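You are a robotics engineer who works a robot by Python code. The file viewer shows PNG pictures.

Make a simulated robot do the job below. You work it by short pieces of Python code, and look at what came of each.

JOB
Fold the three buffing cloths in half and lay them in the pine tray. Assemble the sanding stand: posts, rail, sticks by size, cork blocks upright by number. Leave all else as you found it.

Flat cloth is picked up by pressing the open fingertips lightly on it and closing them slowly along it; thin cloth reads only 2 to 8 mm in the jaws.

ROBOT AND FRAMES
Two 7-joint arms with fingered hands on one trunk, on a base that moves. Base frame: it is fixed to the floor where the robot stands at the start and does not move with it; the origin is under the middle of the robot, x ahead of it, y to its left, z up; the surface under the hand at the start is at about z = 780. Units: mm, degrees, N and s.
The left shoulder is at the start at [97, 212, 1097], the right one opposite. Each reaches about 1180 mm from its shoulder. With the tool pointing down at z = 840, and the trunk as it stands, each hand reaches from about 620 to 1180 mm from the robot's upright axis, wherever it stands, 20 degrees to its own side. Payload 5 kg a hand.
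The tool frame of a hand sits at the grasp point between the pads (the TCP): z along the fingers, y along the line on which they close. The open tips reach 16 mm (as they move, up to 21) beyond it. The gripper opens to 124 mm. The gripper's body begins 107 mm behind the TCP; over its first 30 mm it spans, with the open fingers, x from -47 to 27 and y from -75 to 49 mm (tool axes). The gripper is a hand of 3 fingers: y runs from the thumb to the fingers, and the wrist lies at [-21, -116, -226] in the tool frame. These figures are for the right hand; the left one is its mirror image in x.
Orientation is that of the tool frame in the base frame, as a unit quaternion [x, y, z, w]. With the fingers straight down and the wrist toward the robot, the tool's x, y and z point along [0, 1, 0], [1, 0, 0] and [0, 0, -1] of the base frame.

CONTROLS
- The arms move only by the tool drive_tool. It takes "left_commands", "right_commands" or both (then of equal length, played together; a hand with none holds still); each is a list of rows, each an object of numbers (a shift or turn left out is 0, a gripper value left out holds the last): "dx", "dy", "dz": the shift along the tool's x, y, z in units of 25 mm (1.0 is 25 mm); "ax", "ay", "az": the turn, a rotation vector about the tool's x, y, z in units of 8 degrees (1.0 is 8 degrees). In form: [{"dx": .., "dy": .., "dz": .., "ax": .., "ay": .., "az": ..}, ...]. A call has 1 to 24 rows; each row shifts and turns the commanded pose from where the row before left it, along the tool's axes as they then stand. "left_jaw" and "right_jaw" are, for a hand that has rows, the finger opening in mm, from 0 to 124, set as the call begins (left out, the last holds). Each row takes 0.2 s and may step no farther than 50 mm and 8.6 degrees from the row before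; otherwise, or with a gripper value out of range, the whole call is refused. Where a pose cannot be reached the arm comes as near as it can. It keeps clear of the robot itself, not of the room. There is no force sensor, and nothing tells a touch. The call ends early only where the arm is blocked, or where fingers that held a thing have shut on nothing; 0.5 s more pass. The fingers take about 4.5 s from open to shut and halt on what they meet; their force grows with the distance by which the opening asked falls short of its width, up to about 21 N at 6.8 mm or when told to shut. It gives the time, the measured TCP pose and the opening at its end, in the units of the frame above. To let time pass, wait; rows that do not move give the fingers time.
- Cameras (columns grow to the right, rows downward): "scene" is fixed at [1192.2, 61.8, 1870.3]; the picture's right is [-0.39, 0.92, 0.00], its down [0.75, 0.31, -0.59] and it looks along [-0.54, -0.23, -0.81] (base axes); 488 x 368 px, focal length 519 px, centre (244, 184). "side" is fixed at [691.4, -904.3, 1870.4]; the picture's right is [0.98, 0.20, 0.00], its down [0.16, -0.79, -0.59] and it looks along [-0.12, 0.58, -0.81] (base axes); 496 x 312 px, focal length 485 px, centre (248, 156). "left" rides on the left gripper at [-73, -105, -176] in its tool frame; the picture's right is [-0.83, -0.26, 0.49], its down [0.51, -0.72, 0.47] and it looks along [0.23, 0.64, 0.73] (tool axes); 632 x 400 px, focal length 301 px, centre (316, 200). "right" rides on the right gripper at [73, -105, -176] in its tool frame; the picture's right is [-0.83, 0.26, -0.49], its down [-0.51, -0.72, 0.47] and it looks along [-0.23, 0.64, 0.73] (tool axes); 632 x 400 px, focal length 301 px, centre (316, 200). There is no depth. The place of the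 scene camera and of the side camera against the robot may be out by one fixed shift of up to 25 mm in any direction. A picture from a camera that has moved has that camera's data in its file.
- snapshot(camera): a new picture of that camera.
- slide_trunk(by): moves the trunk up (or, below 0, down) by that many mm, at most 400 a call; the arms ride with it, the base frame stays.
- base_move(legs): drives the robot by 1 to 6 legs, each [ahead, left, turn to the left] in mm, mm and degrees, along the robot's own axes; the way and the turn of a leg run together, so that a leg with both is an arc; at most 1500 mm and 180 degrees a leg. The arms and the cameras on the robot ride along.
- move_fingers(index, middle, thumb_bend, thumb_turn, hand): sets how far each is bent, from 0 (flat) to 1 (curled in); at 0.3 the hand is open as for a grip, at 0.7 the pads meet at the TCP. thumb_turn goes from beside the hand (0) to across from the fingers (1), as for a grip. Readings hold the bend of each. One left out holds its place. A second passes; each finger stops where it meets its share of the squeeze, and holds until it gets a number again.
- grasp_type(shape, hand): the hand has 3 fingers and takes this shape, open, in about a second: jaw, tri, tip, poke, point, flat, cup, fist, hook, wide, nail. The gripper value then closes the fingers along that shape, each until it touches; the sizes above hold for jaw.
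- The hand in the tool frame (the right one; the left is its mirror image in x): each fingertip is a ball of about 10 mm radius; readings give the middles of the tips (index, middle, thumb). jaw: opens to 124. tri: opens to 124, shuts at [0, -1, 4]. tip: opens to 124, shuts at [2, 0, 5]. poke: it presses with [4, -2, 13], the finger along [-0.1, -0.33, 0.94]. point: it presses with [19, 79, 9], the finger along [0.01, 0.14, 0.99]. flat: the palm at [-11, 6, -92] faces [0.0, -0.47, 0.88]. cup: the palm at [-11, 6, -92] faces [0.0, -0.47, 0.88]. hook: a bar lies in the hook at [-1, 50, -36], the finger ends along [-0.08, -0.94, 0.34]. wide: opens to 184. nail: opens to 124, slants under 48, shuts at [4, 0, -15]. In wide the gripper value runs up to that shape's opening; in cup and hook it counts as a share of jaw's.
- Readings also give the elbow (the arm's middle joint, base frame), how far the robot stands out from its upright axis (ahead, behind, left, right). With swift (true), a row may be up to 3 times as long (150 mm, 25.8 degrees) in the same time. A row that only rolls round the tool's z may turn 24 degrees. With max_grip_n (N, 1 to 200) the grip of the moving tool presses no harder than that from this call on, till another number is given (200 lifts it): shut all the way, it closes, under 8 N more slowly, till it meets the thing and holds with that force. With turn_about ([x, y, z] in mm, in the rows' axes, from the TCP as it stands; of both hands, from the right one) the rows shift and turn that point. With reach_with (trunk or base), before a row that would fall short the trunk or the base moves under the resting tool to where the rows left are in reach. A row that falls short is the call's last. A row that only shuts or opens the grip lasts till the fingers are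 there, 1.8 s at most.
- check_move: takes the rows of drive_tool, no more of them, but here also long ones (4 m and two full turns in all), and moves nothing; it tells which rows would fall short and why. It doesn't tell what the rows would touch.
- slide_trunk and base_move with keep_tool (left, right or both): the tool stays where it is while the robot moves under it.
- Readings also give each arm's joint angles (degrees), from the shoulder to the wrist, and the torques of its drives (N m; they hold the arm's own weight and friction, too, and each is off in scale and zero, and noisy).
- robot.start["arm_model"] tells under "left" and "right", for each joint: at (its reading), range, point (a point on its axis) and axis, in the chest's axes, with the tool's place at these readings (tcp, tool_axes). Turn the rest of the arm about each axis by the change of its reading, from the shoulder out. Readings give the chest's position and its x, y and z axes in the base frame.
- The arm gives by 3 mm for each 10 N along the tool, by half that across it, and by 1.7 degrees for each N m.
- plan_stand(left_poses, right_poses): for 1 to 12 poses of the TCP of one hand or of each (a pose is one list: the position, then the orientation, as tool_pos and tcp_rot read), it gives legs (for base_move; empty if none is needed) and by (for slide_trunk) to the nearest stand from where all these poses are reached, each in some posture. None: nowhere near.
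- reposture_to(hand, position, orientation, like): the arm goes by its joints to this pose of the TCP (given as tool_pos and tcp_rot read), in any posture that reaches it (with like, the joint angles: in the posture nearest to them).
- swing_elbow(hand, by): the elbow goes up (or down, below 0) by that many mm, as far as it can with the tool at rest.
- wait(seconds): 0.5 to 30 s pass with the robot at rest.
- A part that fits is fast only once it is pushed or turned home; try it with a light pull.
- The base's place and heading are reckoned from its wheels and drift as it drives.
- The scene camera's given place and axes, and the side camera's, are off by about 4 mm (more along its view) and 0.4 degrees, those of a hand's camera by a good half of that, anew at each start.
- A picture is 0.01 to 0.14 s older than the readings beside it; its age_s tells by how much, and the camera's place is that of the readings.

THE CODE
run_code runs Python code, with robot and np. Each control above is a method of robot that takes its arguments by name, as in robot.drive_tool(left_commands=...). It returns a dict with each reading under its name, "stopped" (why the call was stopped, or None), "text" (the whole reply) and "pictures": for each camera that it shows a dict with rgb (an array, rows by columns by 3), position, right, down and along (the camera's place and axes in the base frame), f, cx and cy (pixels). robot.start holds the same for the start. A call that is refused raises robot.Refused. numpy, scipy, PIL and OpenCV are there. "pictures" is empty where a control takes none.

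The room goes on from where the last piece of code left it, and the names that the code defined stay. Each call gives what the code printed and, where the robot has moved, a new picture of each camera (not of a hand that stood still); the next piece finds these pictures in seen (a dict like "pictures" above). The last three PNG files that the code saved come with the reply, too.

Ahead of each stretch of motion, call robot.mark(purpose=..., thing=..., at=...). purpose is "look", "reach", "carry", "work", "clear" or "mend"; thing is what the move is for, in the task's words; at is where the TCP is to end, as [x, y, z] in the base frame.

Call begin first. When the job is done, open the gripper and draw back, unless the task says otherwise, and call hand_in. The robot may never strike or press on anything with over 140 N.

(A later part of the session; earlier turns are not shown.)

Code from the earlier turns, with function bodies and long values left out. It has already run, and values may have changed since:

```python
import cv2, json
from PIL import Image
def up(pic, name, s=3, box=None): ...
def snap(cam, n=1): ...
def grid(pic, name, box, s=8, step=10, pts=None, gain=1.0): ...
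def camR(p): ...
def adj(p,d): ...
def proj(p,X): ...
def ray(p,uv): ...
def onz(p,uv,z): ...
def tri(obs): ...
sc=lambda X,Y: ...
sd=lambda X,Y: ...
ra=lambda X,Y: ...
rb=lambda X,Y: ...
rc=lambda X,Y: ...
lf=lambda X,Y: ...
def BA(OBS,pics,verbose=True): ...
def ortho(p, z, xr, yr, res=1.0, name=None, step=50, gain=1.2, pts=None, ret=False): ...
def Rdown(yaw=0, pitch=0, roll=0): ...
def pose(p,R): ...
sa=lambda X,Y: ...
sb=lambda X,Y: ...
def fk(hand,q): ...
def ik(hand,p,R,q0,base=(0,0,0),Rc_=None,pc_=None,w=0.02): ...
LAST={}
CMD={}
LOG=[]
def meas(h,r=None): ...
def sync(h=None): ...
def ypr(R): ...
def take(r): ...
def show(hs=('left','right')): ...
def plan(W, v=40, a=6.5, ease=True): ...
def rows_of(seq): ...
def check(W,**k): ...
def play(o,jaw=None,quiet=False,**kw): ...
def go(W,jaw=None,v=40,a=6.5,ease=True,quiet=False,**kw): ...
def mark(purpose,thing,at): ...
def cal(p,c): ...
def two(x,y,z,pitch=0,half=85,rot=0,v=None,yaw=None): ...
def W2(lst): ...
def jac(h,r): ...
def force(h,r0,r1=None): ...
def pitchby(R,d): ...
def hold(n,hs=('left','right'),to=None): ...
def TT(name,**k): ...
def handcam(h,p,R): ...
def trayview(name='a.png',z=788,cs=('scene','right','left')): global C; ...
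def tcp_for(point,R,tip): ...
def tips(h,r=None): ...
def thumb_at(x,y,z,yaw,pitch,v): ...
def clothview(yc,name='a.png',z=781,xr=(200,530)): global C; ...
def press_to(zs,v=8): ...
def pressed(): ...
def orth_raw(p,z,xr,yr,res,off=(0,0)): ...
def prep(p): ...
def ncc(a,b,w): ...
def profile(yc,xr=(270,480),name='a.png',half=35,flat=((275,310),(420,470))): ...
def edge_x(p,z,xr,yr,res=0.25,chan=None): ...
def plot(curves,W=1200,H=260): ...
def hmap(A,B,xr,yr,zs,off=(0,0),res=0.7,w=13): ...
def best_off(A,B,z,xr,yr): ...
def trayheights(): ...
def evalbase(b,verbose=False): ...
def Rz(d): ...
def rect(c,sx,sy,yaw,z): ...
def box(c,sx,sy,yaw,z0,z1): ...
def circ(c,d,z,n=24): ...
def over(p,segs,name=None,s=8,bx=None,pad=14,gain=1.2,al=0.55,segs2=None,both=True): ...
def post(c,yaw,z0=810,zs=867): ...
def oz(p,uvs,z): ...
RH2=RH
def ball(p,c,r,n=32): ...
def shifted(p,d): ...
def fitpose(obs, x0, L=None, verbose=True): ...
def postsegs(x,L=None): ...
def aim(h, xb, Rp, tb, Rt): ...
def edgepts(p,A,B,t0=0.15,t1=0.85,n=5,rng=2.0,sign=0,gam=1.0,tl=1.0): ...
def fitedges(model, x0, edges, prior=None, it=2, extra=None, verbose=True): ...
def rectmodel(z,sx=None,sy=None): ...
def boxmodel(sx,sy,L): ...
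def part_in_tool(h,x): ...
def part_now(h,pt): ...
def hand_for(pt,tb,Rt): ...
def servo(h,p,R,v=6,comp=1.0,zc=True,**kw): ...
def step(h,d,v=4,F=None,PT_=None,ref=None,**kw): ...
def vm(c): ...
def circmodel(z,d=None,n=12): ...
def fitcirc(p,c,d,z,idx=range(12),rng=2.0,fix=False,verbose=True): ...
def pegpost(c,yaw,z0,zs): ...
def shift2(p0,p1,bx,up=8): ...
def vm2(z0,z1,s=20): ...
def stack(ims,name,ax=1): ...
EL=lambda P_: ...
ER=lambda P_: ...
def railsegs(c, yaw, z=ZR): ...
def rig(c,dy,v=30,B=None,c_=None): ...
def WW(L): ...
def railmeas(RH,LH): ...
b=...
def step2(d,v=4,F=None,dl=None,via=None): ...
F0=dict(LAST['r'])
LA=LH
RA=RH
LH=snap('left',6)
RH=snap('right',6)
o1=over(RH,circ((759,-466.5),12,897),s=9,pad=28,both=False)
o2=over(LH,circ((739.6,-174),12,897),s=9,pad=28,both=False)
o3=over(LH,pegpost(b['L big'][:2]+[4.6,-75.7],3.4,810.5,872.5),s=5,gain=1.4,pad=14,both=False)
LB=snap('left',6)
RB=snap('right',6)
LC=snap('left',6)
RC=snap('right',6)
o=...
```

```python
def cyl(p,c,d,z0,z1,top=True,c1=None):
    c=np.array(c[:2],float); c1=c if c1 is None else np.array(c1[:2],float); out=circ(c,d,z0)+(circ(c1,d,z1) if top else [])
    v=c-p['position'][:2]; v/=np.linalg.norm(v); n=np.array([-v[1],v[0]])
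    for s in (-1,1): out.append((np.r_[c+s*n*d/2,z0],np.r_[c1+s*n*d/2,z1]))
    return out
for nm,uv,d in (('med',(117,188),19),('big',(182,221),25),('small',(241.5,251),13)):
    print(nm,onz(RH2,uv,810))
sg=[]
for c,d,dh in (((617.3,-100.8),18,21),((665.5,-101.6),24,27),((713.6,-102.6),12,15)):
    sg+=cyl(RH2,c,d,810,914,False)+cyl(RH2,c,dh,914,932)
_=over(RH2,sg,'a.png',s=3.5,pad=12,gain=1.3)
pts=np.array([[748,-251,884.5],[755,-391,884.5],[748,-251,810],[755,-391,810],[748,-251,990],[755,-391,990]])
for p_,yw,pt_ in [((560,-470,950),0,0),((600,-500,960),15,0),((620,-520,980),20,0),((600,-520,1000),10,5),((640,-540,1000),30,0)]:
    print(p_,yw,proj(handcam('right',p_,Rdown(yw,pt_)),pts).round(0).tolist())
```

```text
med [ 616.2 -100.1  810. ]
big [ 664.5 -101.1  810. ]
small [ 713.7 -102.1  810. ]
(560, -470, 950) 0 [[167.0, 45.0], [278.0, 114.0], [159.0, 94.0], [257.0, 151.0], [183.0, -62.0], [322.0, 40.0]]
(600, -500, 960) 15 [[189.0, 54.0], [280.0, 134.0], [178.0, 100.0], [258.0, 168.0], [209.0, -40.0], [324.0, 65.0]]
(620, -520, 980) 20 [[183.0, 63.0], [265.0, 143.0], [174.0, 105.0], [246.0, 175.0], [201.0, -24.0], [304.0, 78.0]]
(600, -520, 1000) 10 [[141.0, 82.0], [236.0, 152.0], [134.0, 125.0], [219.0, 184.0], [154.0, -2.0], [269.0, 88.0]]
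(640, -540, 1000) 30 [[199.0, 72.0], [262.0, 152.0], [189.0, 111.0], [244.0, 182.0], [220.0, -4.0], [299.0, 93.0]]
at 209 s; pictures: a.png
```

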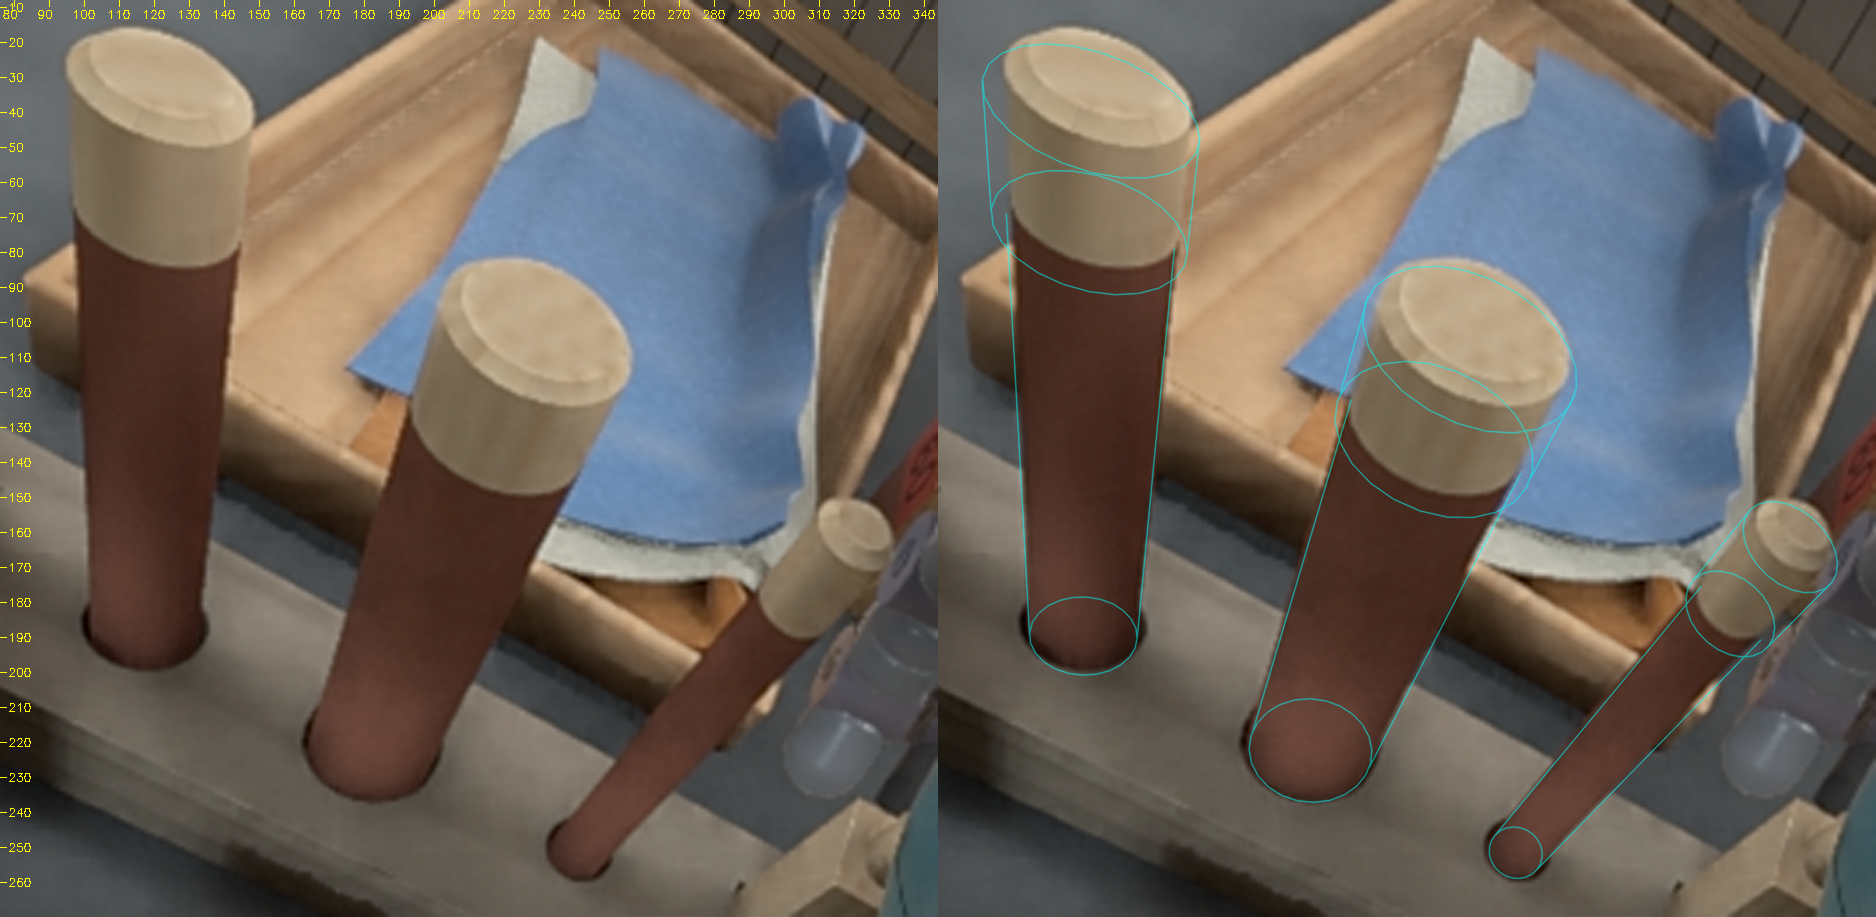

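```python
mark('work','rail',meas('right')[0]+[0,0,-4])
step2([0,0,-7.5],4,F0,dl=[0,0,-7])
mark('clear','rail',[610,-510,975])
pr,Rr_=CMD['right']; pl,Rl_=CMD['left']
r=play(hold(5,to={'right':(pr+[0,0,2.5],Rr_),'left':(pl+[0,0,2],Rl_)}),jaw=54,quiet=True)
r=go({'right':[(pr+[0,0,40],Rr_,18)],'left':[(pl+[0,0,40],Rl_,18)]},quiet=True)
mark('reach','thin stick',[710,-101,975])
RL=Rdown(-92)
r=go({'right':[((720,-482,965),Rdown(6)),((610,-510,975),Rdown(15))],'left':[((735,-225,975),Rdown(-25)),((710,-101,972),RL)]},jaw={'left':32,'right':None},a=7.5,v=35)
LH=snap('left',6); RH=snap('right',6); S=cal(snap('scene',10),'scene'); D=cal(snap('side',10),'side')
sg=cyl(LH,(714,-101),12,810,934)+cyl(LH,(665.5,-100),24,810,934)
_=over(LH,sg,'a.png',s=6,pad=12,gain=1.3)
```

```text
left t 209.8 pos [ 744.4 -265.6  890.8] err [0.7 0.1 2. ] F [ 3.5 -0.4  2.3] w 34.5 [[-7.9, 25.9, 5.1], [16.7, 26.0, 3.8], [0.4, -29.9, 2.9]] 
right t 209.8 pos [ 755.  -467.1  888.3] err [ 0.1 -0.9  2.4] F [-0.2  0.9  2.8] w 37.1 [[7.6, 27.1, 4.8], [-15.3, 28.8, 4.0], [0.5, -27.0, 3.7]] 
t 216.1 stopped None base [-176.0, -229.0, 0.2] chest [-93.6, -228.5, 1107.7]
  right [ 610.8 -510.7  973.3] ypr [15.  -0.2  0. ] err [ 0.8 -0.7 -1.7] w 52.5 tips [[9.4, 36.9, 5.7], [-14.4, 37.0, 5.3], [-0.3, -37.7, 4.7]] 
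     q [113.1, 59.5, -60.9, 107.3, 70.7, -77.1, 30.0] tq [33.34, 3.96, 23.91, 2.63, -0.64, 1.04, 0.16] el [189.0, -837.0, 1054.0] bend [0.52, 0.52, 0.54, 1.0]
  left [ 710.4 -101.7  970.8] ypr [-91.9   0.2   0. ] err [ 0.4 -0.7 -1.2] w 31.3 tips [[-8.5, 24.2, 4.5], [15.5, 25.0, 3.6], [0.3, -27.2, 4.4]] 
     q [117.9, 29.3, -59.8, 63.7, 103.8, -90.7, -56.6] tq [44.55, 0.3, 14.63, 4.39, 0.66, 0.41, -0.37] el [354.0, 190.0, 1054.9] bend [0.6, 0.6, 0.6, 1.0]
at 216 s; pictures: scene, right, left, side, a.png
```

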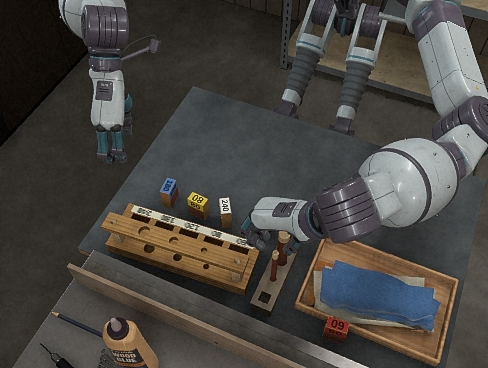

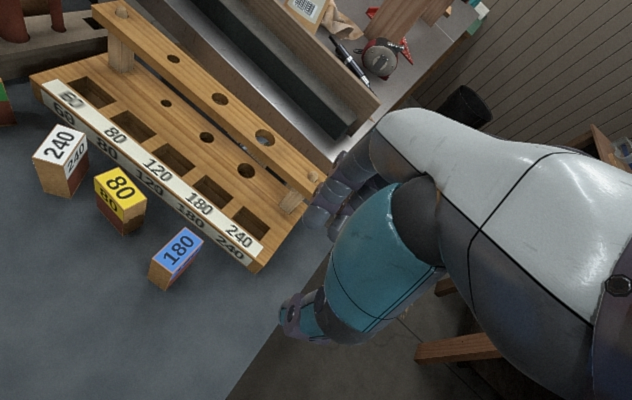

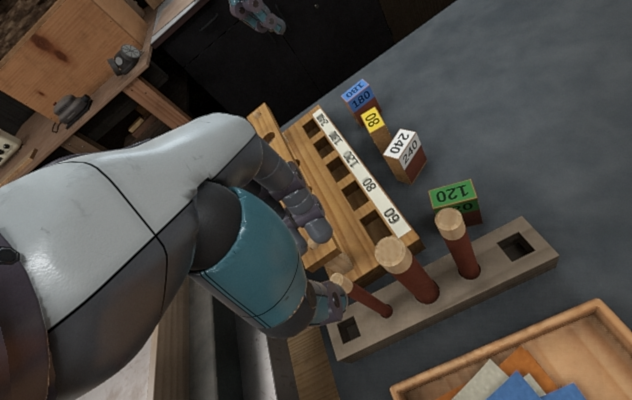

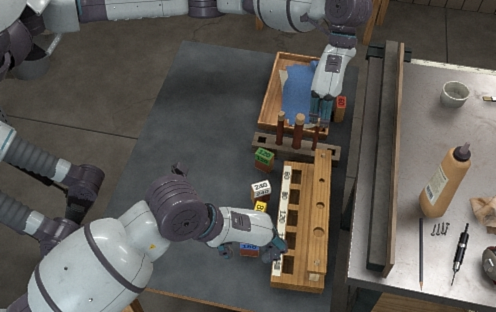

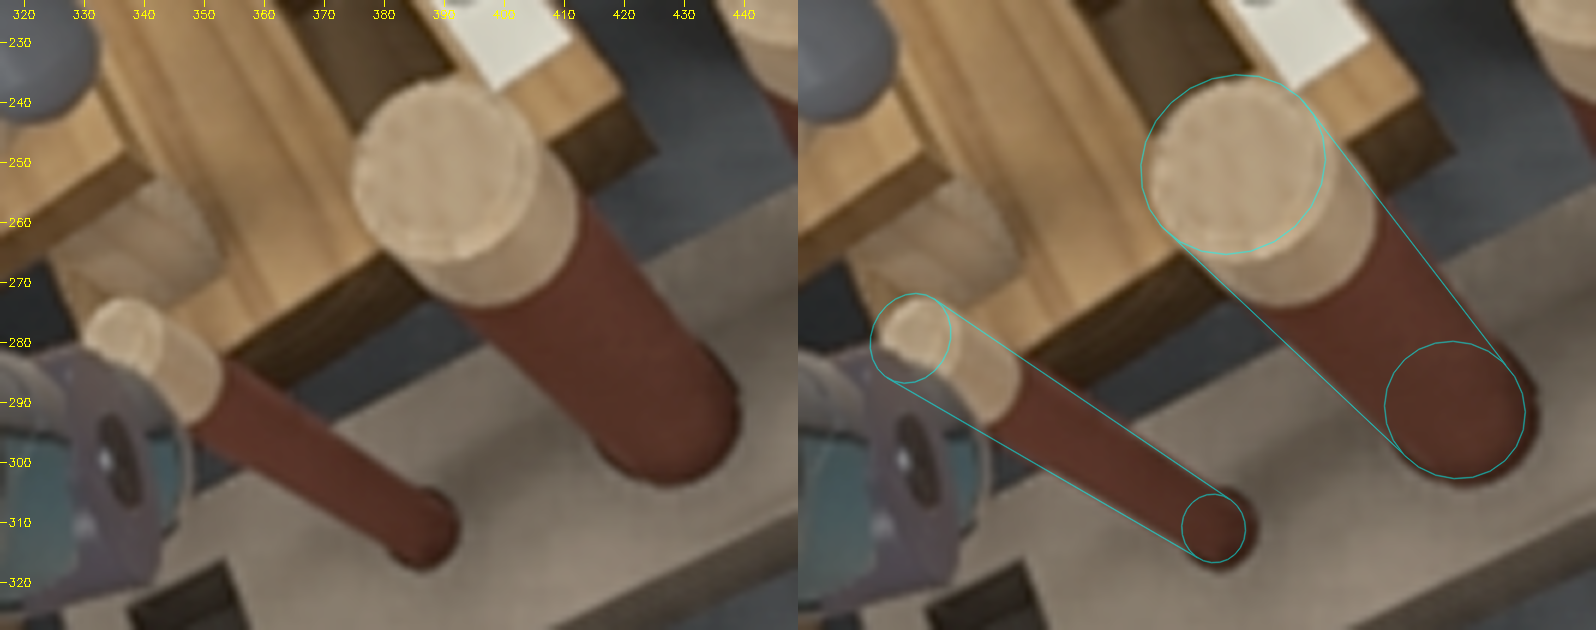

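```python
mark('reach','thin stick',[710.1,-97.2,906])
r=go({'left':[((709.6,-96.6,945),RL,14),((709.6,-96.6,906.7),RL,18)]})
LH=snap('left',6); T=tips('left')
_=over(LH,cyl(LH,(713.3,-100.6),12,810,933),'a.png',s=8,pad=22,gain=1.4,segs2=ball(LH,T[0],10)+ball(LH,T[1],10))
```

```text
t 217.6 stopped None base [-176.0, -229.0, 0.2] chest [-93.7, -228.6, 1107.7]
  left [710.5 -97.1 905.2] ypr [-91.9   0.2   0. ] err [ 0.9 -0.5 -1.5] w 31.3 tips [[-8.5, 24.2, 4.5], [15.5, 25.0, 3.6], [0.3, -27.2, 4.4]] 
     q [112.9, 30.2, -59.5, 65.1, 101.7, -87.7, -58.7] tq [46.56, 0.88, 15.41, 5.58, 0.57, 0.5, -0.37] el [346.2, 195.9, 1019.1] bend [0.6, 0.6, 0.6, 1.0]
at 218 s; pictures: scene, left, side
```

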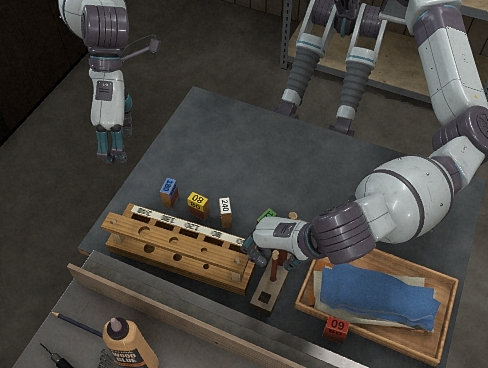

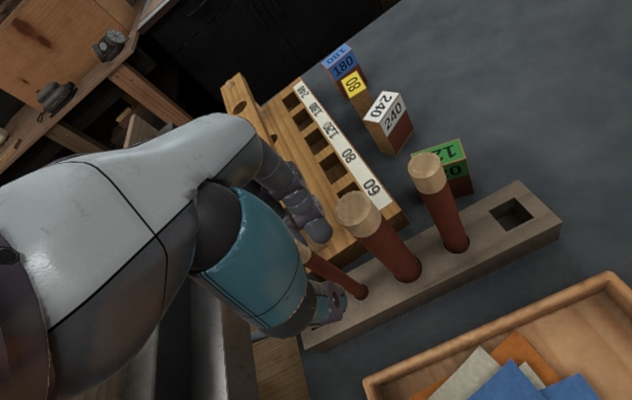

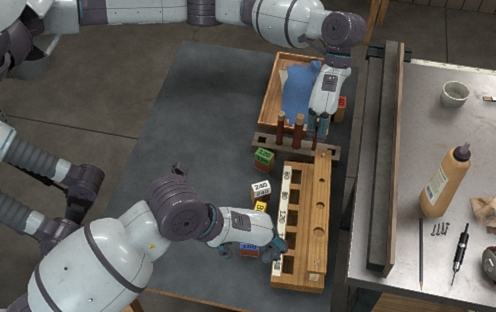

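```python
NM=[0]
def nn():
    NM[0]+=1; return 'p%03d.png'%NM[0]
o0=over(LH,cyl(LH,(713.3,-100.6),12,810,933),s=7,bx=(280,215,375,315),gain=1.4,segs2=ball(LH,T[0],10)+ball(LH,T[1],10),both=False)
F0=dict(LAST['r'])
r=take(robot.move_fingers(index=0.70,middle=0.70,thumb_bend=0.74,hand='left')); show(['left']); print(force('left',F0))
LH=snap('left',6); T=tips('left')
o1=over(LH,cyl(LH,(713.3,-100.6),12,810,933),s=7,bx=(280,215,375,315),gain=1.4,segs2=ball(LH,T[0],10)+ball(LH,T[1],10),both=False)
stack([o0,o1],nn())
```

```text
t 218.8 stopped None base [-176.0, -229.0, 0.2] chest [-93.8, -228.7, 1107.7]
  left [710.4 -97.2 905.7] ypr [-91.9   0.2   0.1] err [ 0.8 -0.6 -1. ] w 2.6 tips [[-8.7, 13.5, 6.4], [16.3, 10.7, 6.1], [-4.5, -2.8, 2.1]] 
     q [112.9, 30.2, -59.5, 65.2, 101.7, -87.7, -58.8] tq [46.87, 1.71, 14.91, 5.07, 0.86, 0.39, -0.29] el [346.0, 197.0, 1019.0] bend [0.66, 0.68, 0.72, 1.0]
[ 0.6 -0.4 -0.3]
at 219 s; pictures: scene, left, side, p001.png
```

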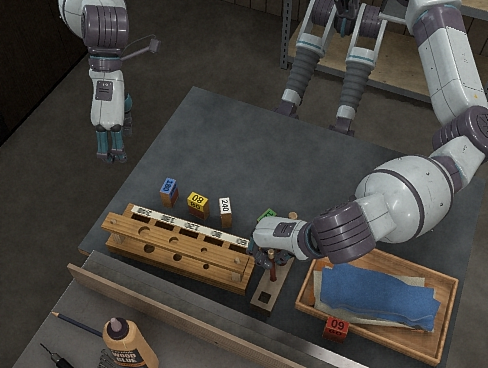

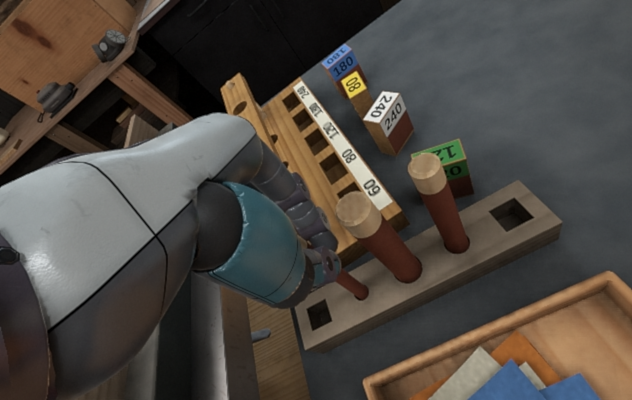

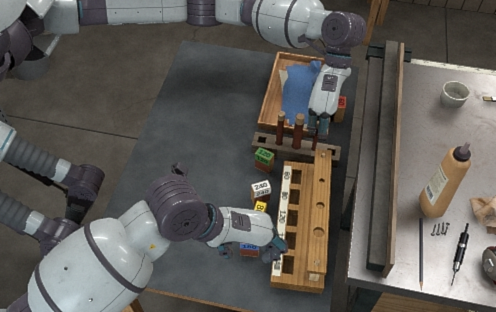

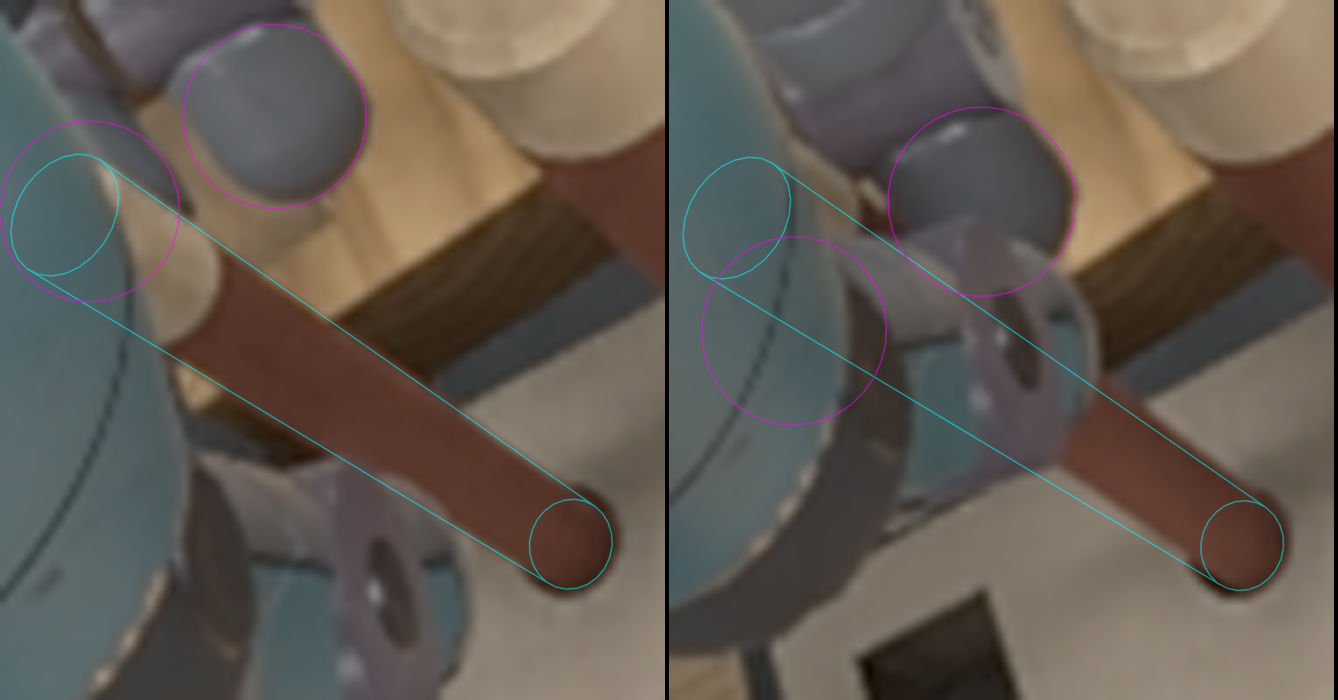

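```python
mark('mend','thin stick',[710.3,-97.2,906])
r=play(hold(1,('left',)),jaw=16,quiet=True); print(r['left_width'],r['left_fingertips'])
r=play(hold(6,('left',)),jaw=1.5); print(force('left',F0))
LH=snap('left',6); T=tips('left')
_=over(LH,cyl(LH,(713.3,-100.6),12,810,933),nn(),s=7,bx=(280,215,375,315),gain=1.4,segs2=ball(LH,T[0],10)+ball(LH,T[1],10))
```

```text
21.2 [[-7.3, 19.1, 5.0], [14.8, 22.4, 4.5], [-1.0, -18.0, 2.6]]
t 223.0 stopped None base [-176.0, -229.0, 0.2] chest [-93.9, -228.7, 1107.7]
  left [710.  -97.3 905.7] ypr [-91.9   0.1   0.1] err [ 0.4 -0.7 -1. ] w 0.0 tips [[-9.6, 9.4, 4.7], [15.6, 5.3, 4.0], [-0.1, -3.8, 3.0]] 
     q [112.9, 30.2, -59.5, 65.2, 101.7, -87.7, -58.7] tq [46.77, 2.14, 13.81, 5.7, 0.49, 0.34, -0.23] el [345.1, 196.9, 1019.0] bend [0.7, 0.71, 0.7, 1.0]
[ 0.6 -0.6  0.7]
at 223 s; pictures: scene, side, p002.png
```

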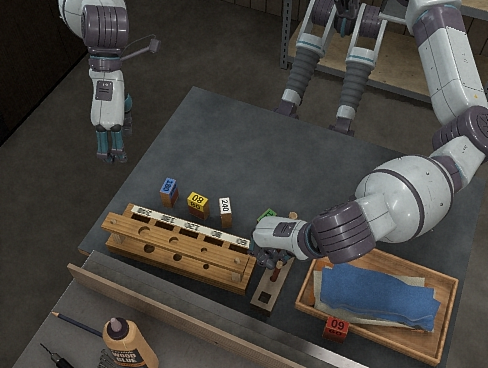

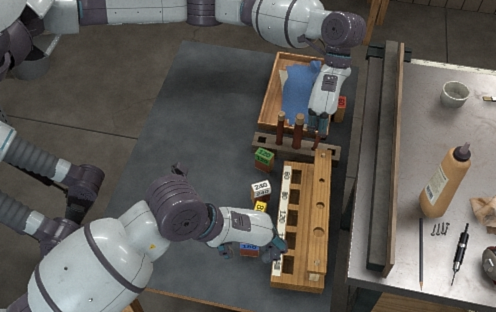

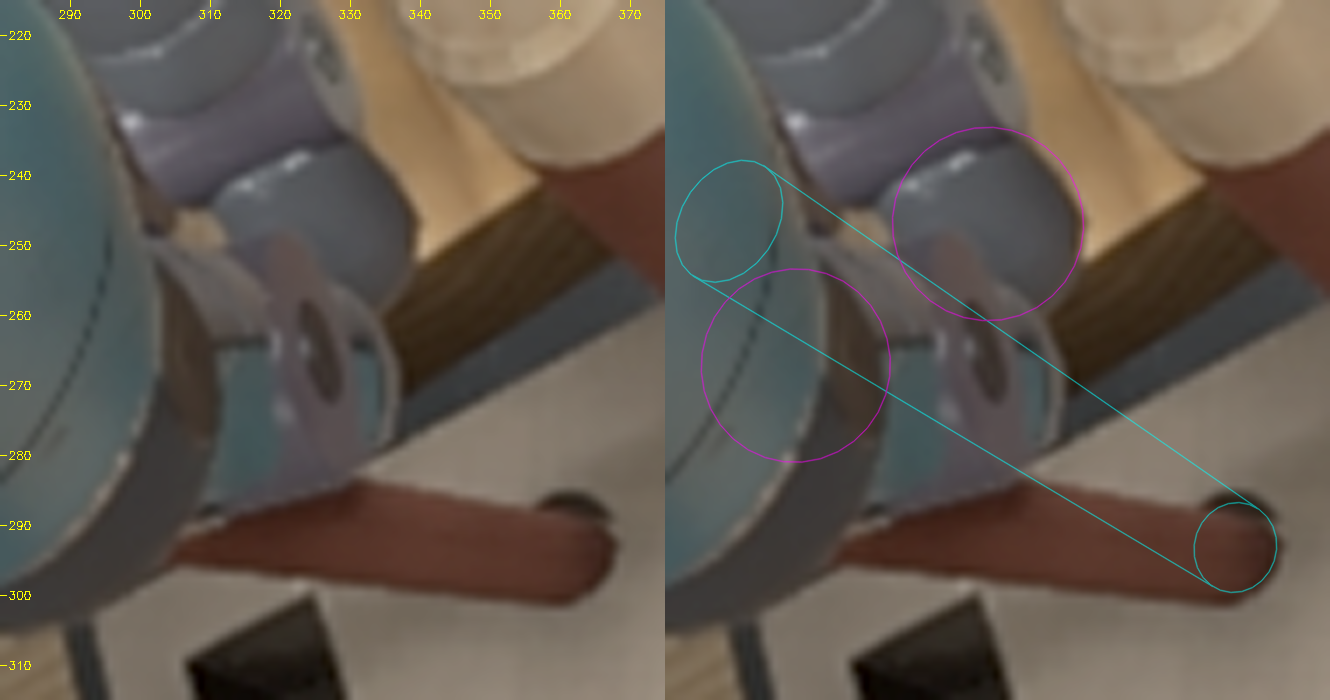

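```python
S=cal(snap('scene',10),'scene'); D=cal(snap('side',10),'side'); RH=snap('right',6)
Image.fromarray(cv2.resize(np.clip(255*(LH['rgb']/255.)**(1/1.4),0,255).astype(np.uint8)[150:400,130:480],None,fx=4,fy=4,interpolation=cv2.INTER_CUBIC)).save(nn())
a=over(S,cyl(S,(720.5,-95.4),12,810,934),s=12,bx=(240,225,305,315),gain=1.6,both=False); b_=over(D,cyl(D,(720.5,-95.4),12,810,934),s=12,bx=(290,85,350,165),gain=1.6,both=False)
stack([a,b_],nn())
grid(RH,nn(),(0,0,140,70),s=9,gain=1.6)
print(LOG[-2]['text'][:1500])
```

```text
clock: 220.3
left_tool_pos: [710.4, -97.1, 905.6]
left_tcp_rot: [1.0, -0.017, 0.001, 0.001]
left_width: 21.2
left_shape: jaw
left_bend: [0.64, 0.62, 0.64, 1.0]
left_fingertips: [[-7.3, 19.1, 5.0], [14.8, 22.4, 4.5], [-1.0, -18.0, 2.6]]
left_joint angles: [112.9, 30.2, -59.5, 65.2, 101.7, -87.7, -58.7]
left_joint torques: [46.88, 1.25, 16.04, 4.97, 0.84, 0.27, -0.29]
left_elbow: [346.0, 197.0, 1019.0]
right_tool_pos: [610.7, -510.8, 973.7]
right_tcp_rot: [0.609, 0.793, -0.001, -0.001]
right_width: 52.5
right_shape: jaw
right_bend: [0.52, 0.52, 0.54, 1.0]
right_fingertips: [[9.4, 36.9, 5.7], [-14.4, 37.0, 5.3], [-0.3, -37.7, 4.7]]
right_joint angles: [113.1, 59.4, -60.9, 107.3, 70.7, -77.2, 30.0]
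right_joint torques: [32.37, 3.67, 23.38, 2.7, -0.66, 1.09, 0.17]
right_elbow: [189.0, -837.0, 1054.0]
left joints allow a turn about the tool's z of: [60.0, -240.0]
trunk travel left (down, up): [-284.0, 279.0]
robot x, y, heading: [-176.0, -229.0, 0.2]
stands out: [960.0, 300.0, 520.0, 700.0]
chest position: [-93.8, -228.7, 1107.7]
chest axes: [[0.8122, -0.0013, -0.5833], [0.0015, 1.0, 0.0], [0.5833, -0.0009, 0.8122]]
at 223 s; pictures: p003.png, p004.png, p005.png
```

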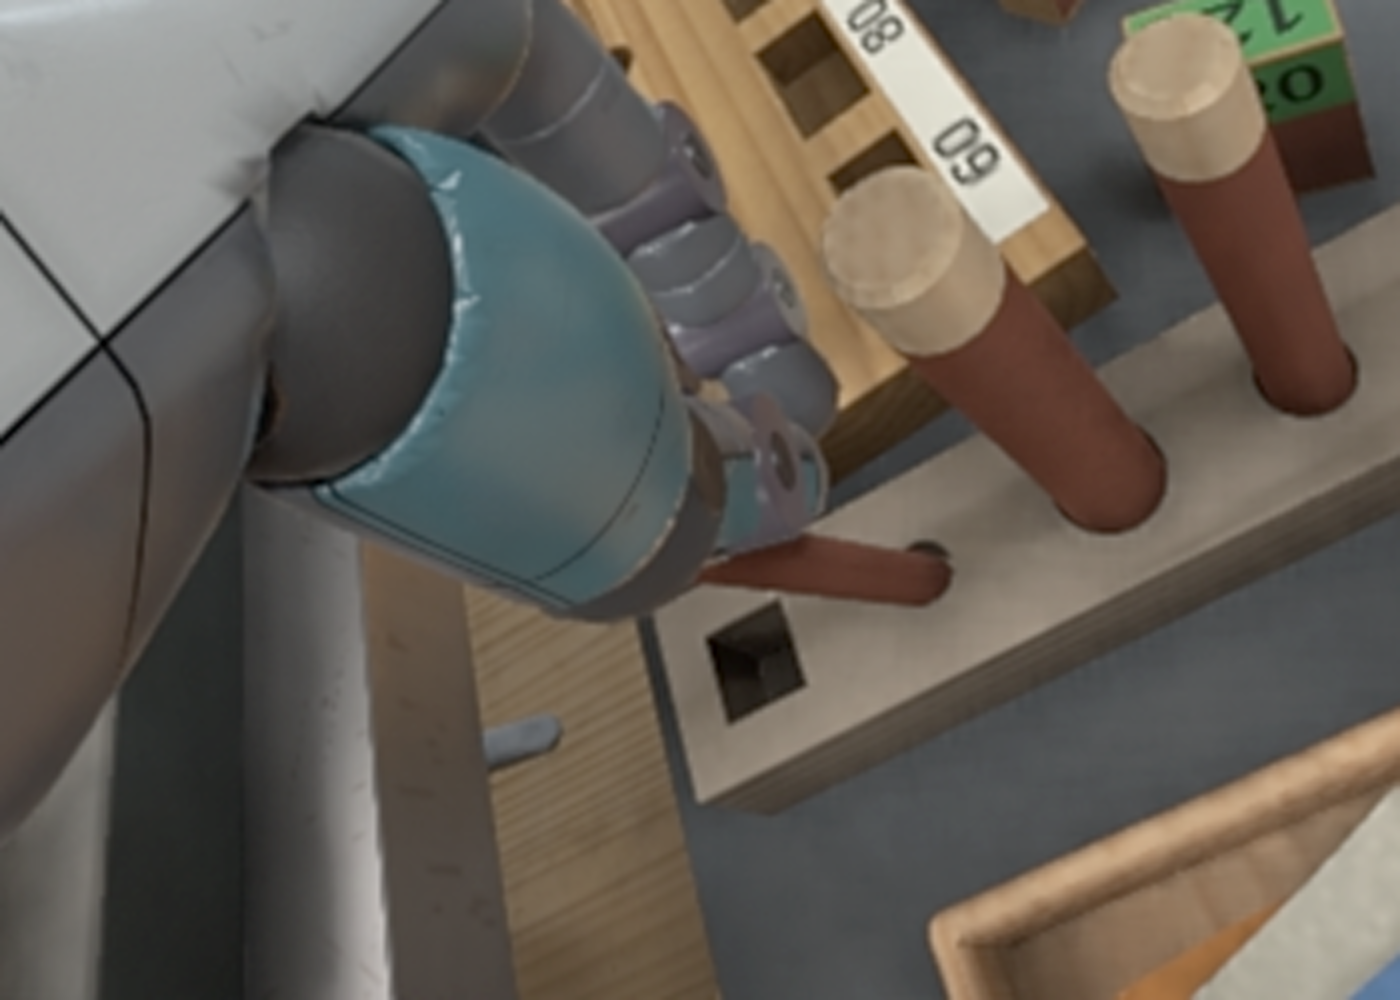

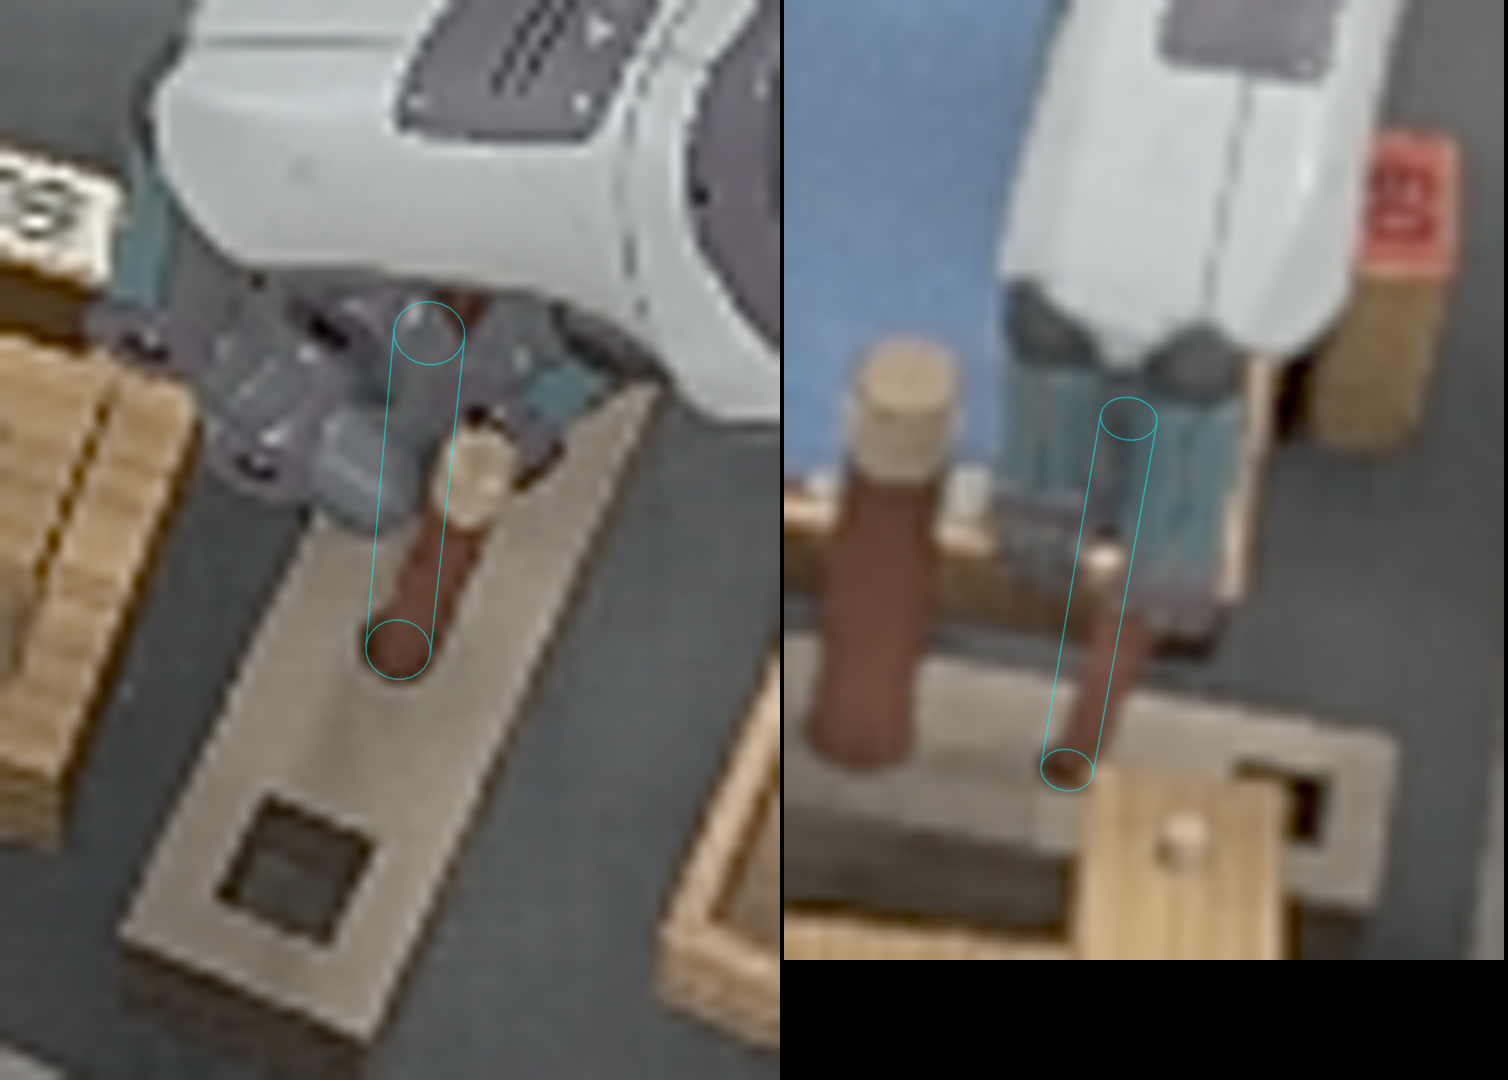

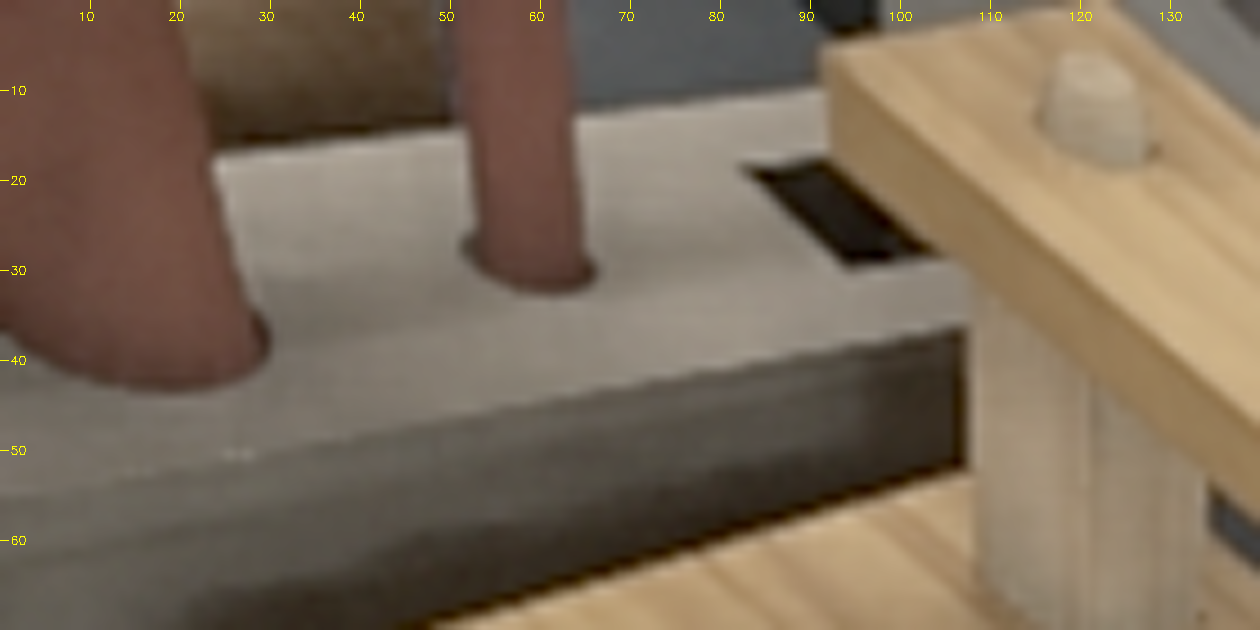

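```python
mark('mend','thin stick',[716,-97,965])
r=play(hold(1,('left',)),jaw=34,quiet=True); print(r['left_width'],r['left_fingertips'])
p,R=CMD['left']
r=go({'left':[(p+[0,0,58],R,20)]},quiet=True)
r=take(robot.grasp_type(shape='tip',hand='left')); show(['left'])
LH=snap('left',6); S=cal(snap('scene',10),'scene'); D=cal(snap('side',10),'side'); RH=snap('right',6)
a=over(S,cyl(S,(720.5,-95.4),12,810,934),s=10,bx=(240,225,305,315),gain=1.6,both=False); b_=over(D,cyl(D,(720.5,-95.4),12,810,934),s=10,bx=(290,85,350,165),gain=1.6,both=False)
stack([a,b_],nn())
_=over(LH,cyl(LH,(713.3,-100.6),12,810,933),nn(),s=6,bx=(270,215,410,335),gain=1.4)
```

```text
33.9 [[-7.8, 25.2, 4.5], [15.0, 27.3, 4.6], [-0.1, -28.5, 2.7]]
t 226.4 stopped None base [-176.0, -229.0, 0.2] chest [-93.5, -228.5, 1106.8]
  left [709.8 -97.3 963.4] ypr [-91.9   0.1   0.1] err [ 0.2 -0.7 -1.3] w 116.3 tips [[0.2, 71.2, 3.0], [13.3, -4.8, -52.2], [-0.1, -71.0, 3.9]] 
     q [117.1, 29.7, -59.2, 64.1, 103.2, -90.7, -56.8] tq [47.53, -0.03, 13.31, 6.25, 0.49, 0.5, -0.24] el [351.8, 192.9, 1049.0] bend [0.31, 0.91, 0.31, 0.97]
at 226 s; pictures: scene, left, side, p006.png, p007.png
```

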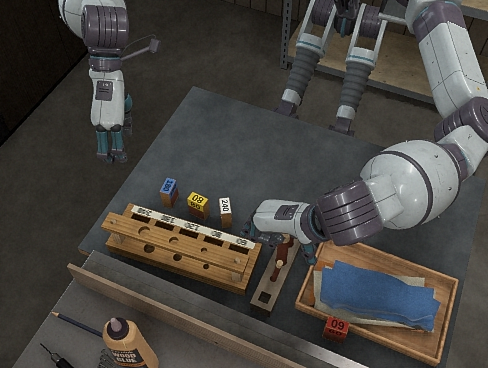

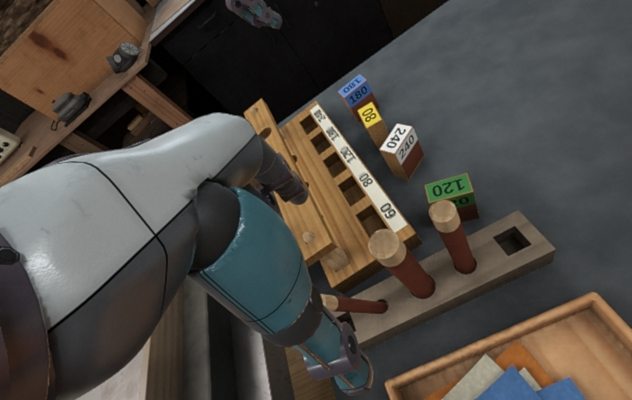

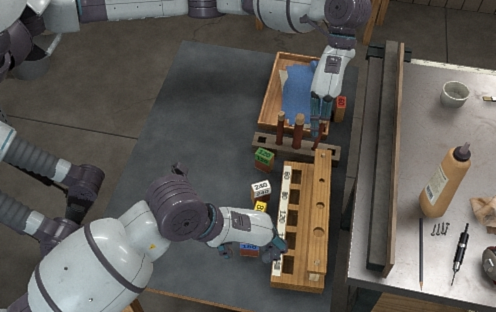

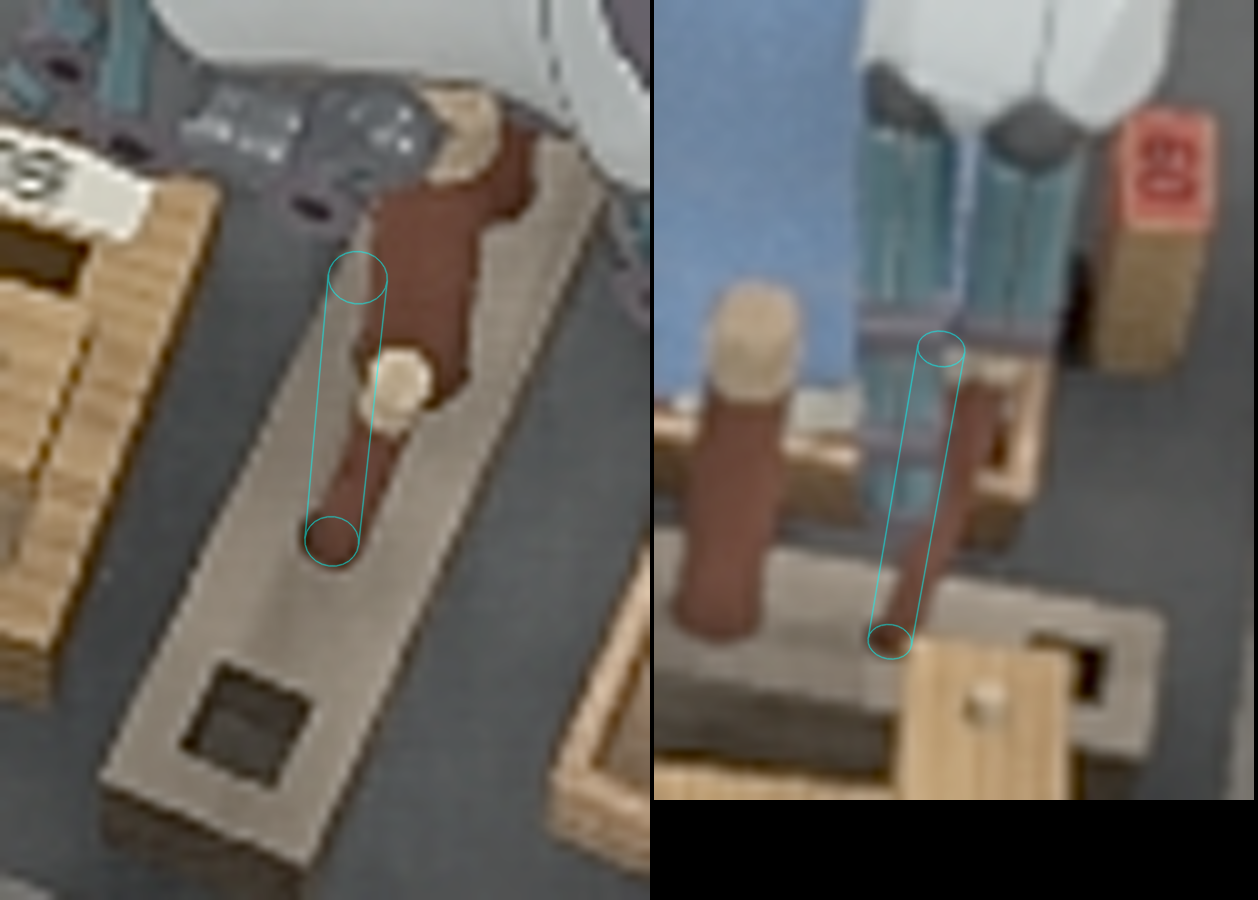

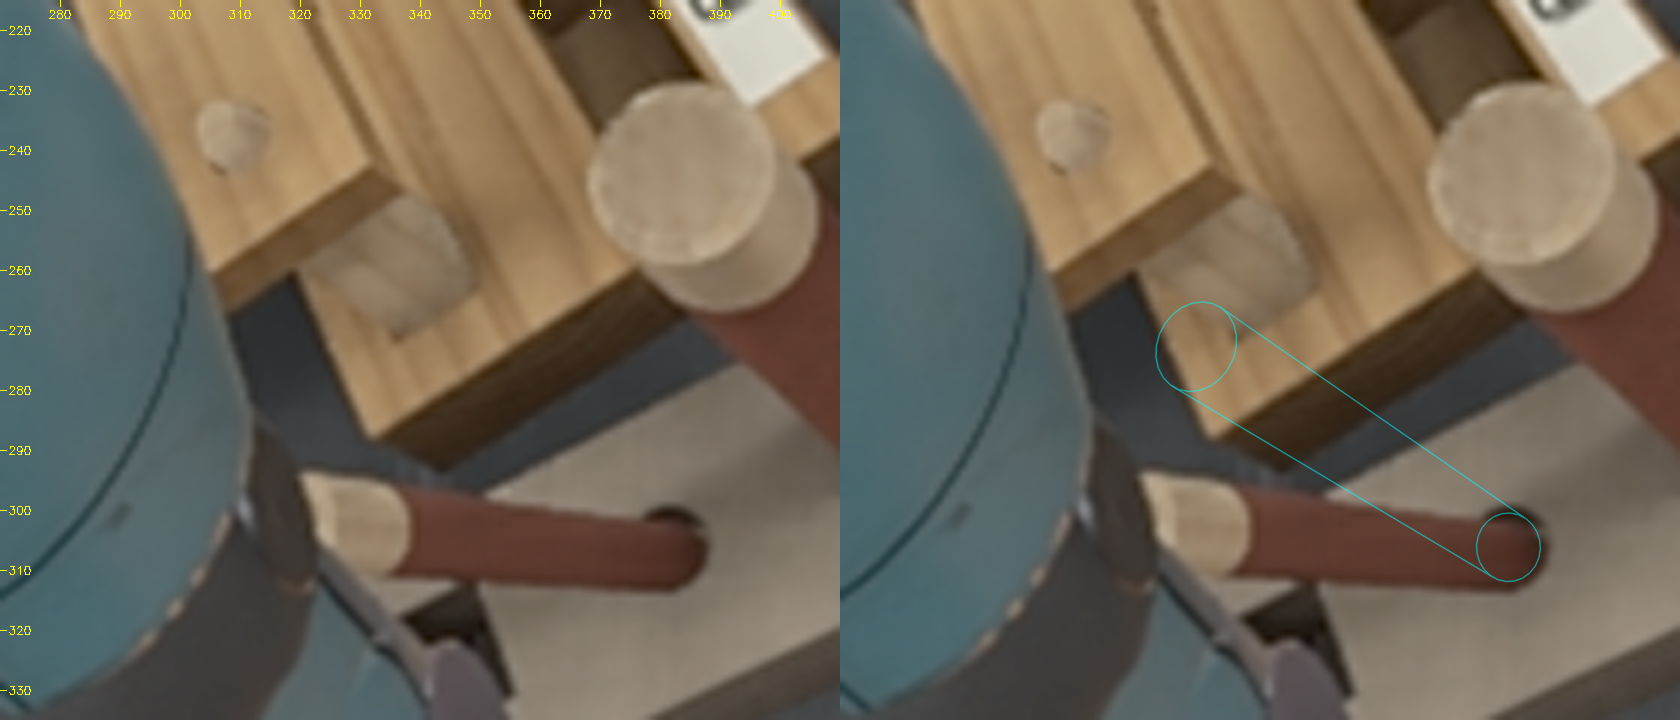

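```python
def sil(p,A,B,r):
    u=(B-A)/np.linalg.norm(B-A); v=p['position']-A; v=v-u*(v@u); dd=np.linalg.norm(v); v/=dd; n=np.cross(u,v); s=r/dd; c=np.sqrt(1-s*s)
    return [(A+r*(s*v+k*c*n),B+r*(s*v+k*c*n)) for k in (-1,1)]
def ring(A,u,r,n=24):
    u=u/np.linalg.norm(u); a=np.cross(u,[1.,0,0]); a/=np.linalg.norm(a); b=np.cross(u,a); t=np.linspace(0,2*np.pi,n+1); P=A+r*(np.outer(np.cos(t),a)+np.outer(np.sin(t),b)); return [(P[i],P[i+1]) for i in range(n)]
def axisAB(x,L):
    u=np.array([np.tan(np.radians(x[3])),np.tan(np.radians(x[4])),1]); u/=np.linalg.norm(u); return np.array(x[:3]),np.array(x[:3])+L*u,u
def stickmodel(pics,d,L):
    # x: foot centre, lean toward +x, lean toward +y (deg)
    def m(x):
        A,B,u=axisAB(x,L); M={}
        for nm,p in pics.items():
            s=sil(p,A,B,d/2); M[nm+'0'],M[nm+'1']=s
            v=p['position']-A; v=v-u*(v@u); v/=np.linalg.norm(v); n=np.cross(u,v)
            M[nm+'f']=(A+v*(d/2-0.6)-n*d*0.15,A+v*(d/2-0.6)+n*d*0.15)
        return M
    return m
def sticksegs(p,x,d,L,band=20):
    A,B,u=axisAB(x,L); return sil(p,A,B,d/2)+ring(A,u,d/2)+ring(B,u,d/2)+ring(B-u*band,u,d/2)
def both(P_,nm,t0,t1,w=1,n=5,rng=2.0): return [(P_,nm+'0',dict(t0=t0,t1=t1,n=n,rng=rng),w),(P_,nm+'1',dict(t0=t0,t1=t1,n=n,rng=rng),w)]
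hL_=np.array([713.3,-100.6,810]); 
St=shifted(S,hL_-[720.5,-95.4,810]); hr_=onz(RH,(58.5,28.6),810); print(hr_); Rt_=shifted(RH,hL_-hr_)
top,e=tri([(St,(279.8,263.3)),(LH,(318,301))]); print(top,e)
u=top-hL_; x0=np.r_[hL_,np.degrees(np.arctan2(u[0],u[2])),np.degrees(np.arctan2(u[1],u[2]))]; print(x0)
pics={'L':LH,'R':Rt_,'S':St}
x=fitedges(stickmodel(pics,12,123),x0,both(LH,'L',.15,.75,rng=3)+both(Rt_,'R',.08,.3,rng=3)+both(St,'S',.15,.6,.7),prior=[2,2,.01,5,5],it=3)
stack([over(P_,sticksegs(P_,x,12,123),s=s_,both=False,gain=1.4,pad=8) for P_,s_ in ((LH,7),(Rt_,7),(St,12))],nn())
A,B,u=axisAB(x,123); print(B,u, A+u*90)
```

```text
[ 722.5 -100.2  810. ]
[730.7 -85.4 931. ] [-0.1 -0.1  0.   0.1]
[ 713.3 -100.6  810.     8.2    7.1]
[714.65, -99.3, 810.0, 8.37, 6.64] | L0:5 0.25/0.73 L1:5 -0.21/0.77 R0:5 -0.06/0.69 R1:5 -0.06/0.19 S0:5 -0.22/0.46 S1:5 0.02/0.03
[732.4 -85.2 930.9] [0.1 0.1 1. ] [727.7 -89.  898.5]
at 226 s; pictures: p008.png
```

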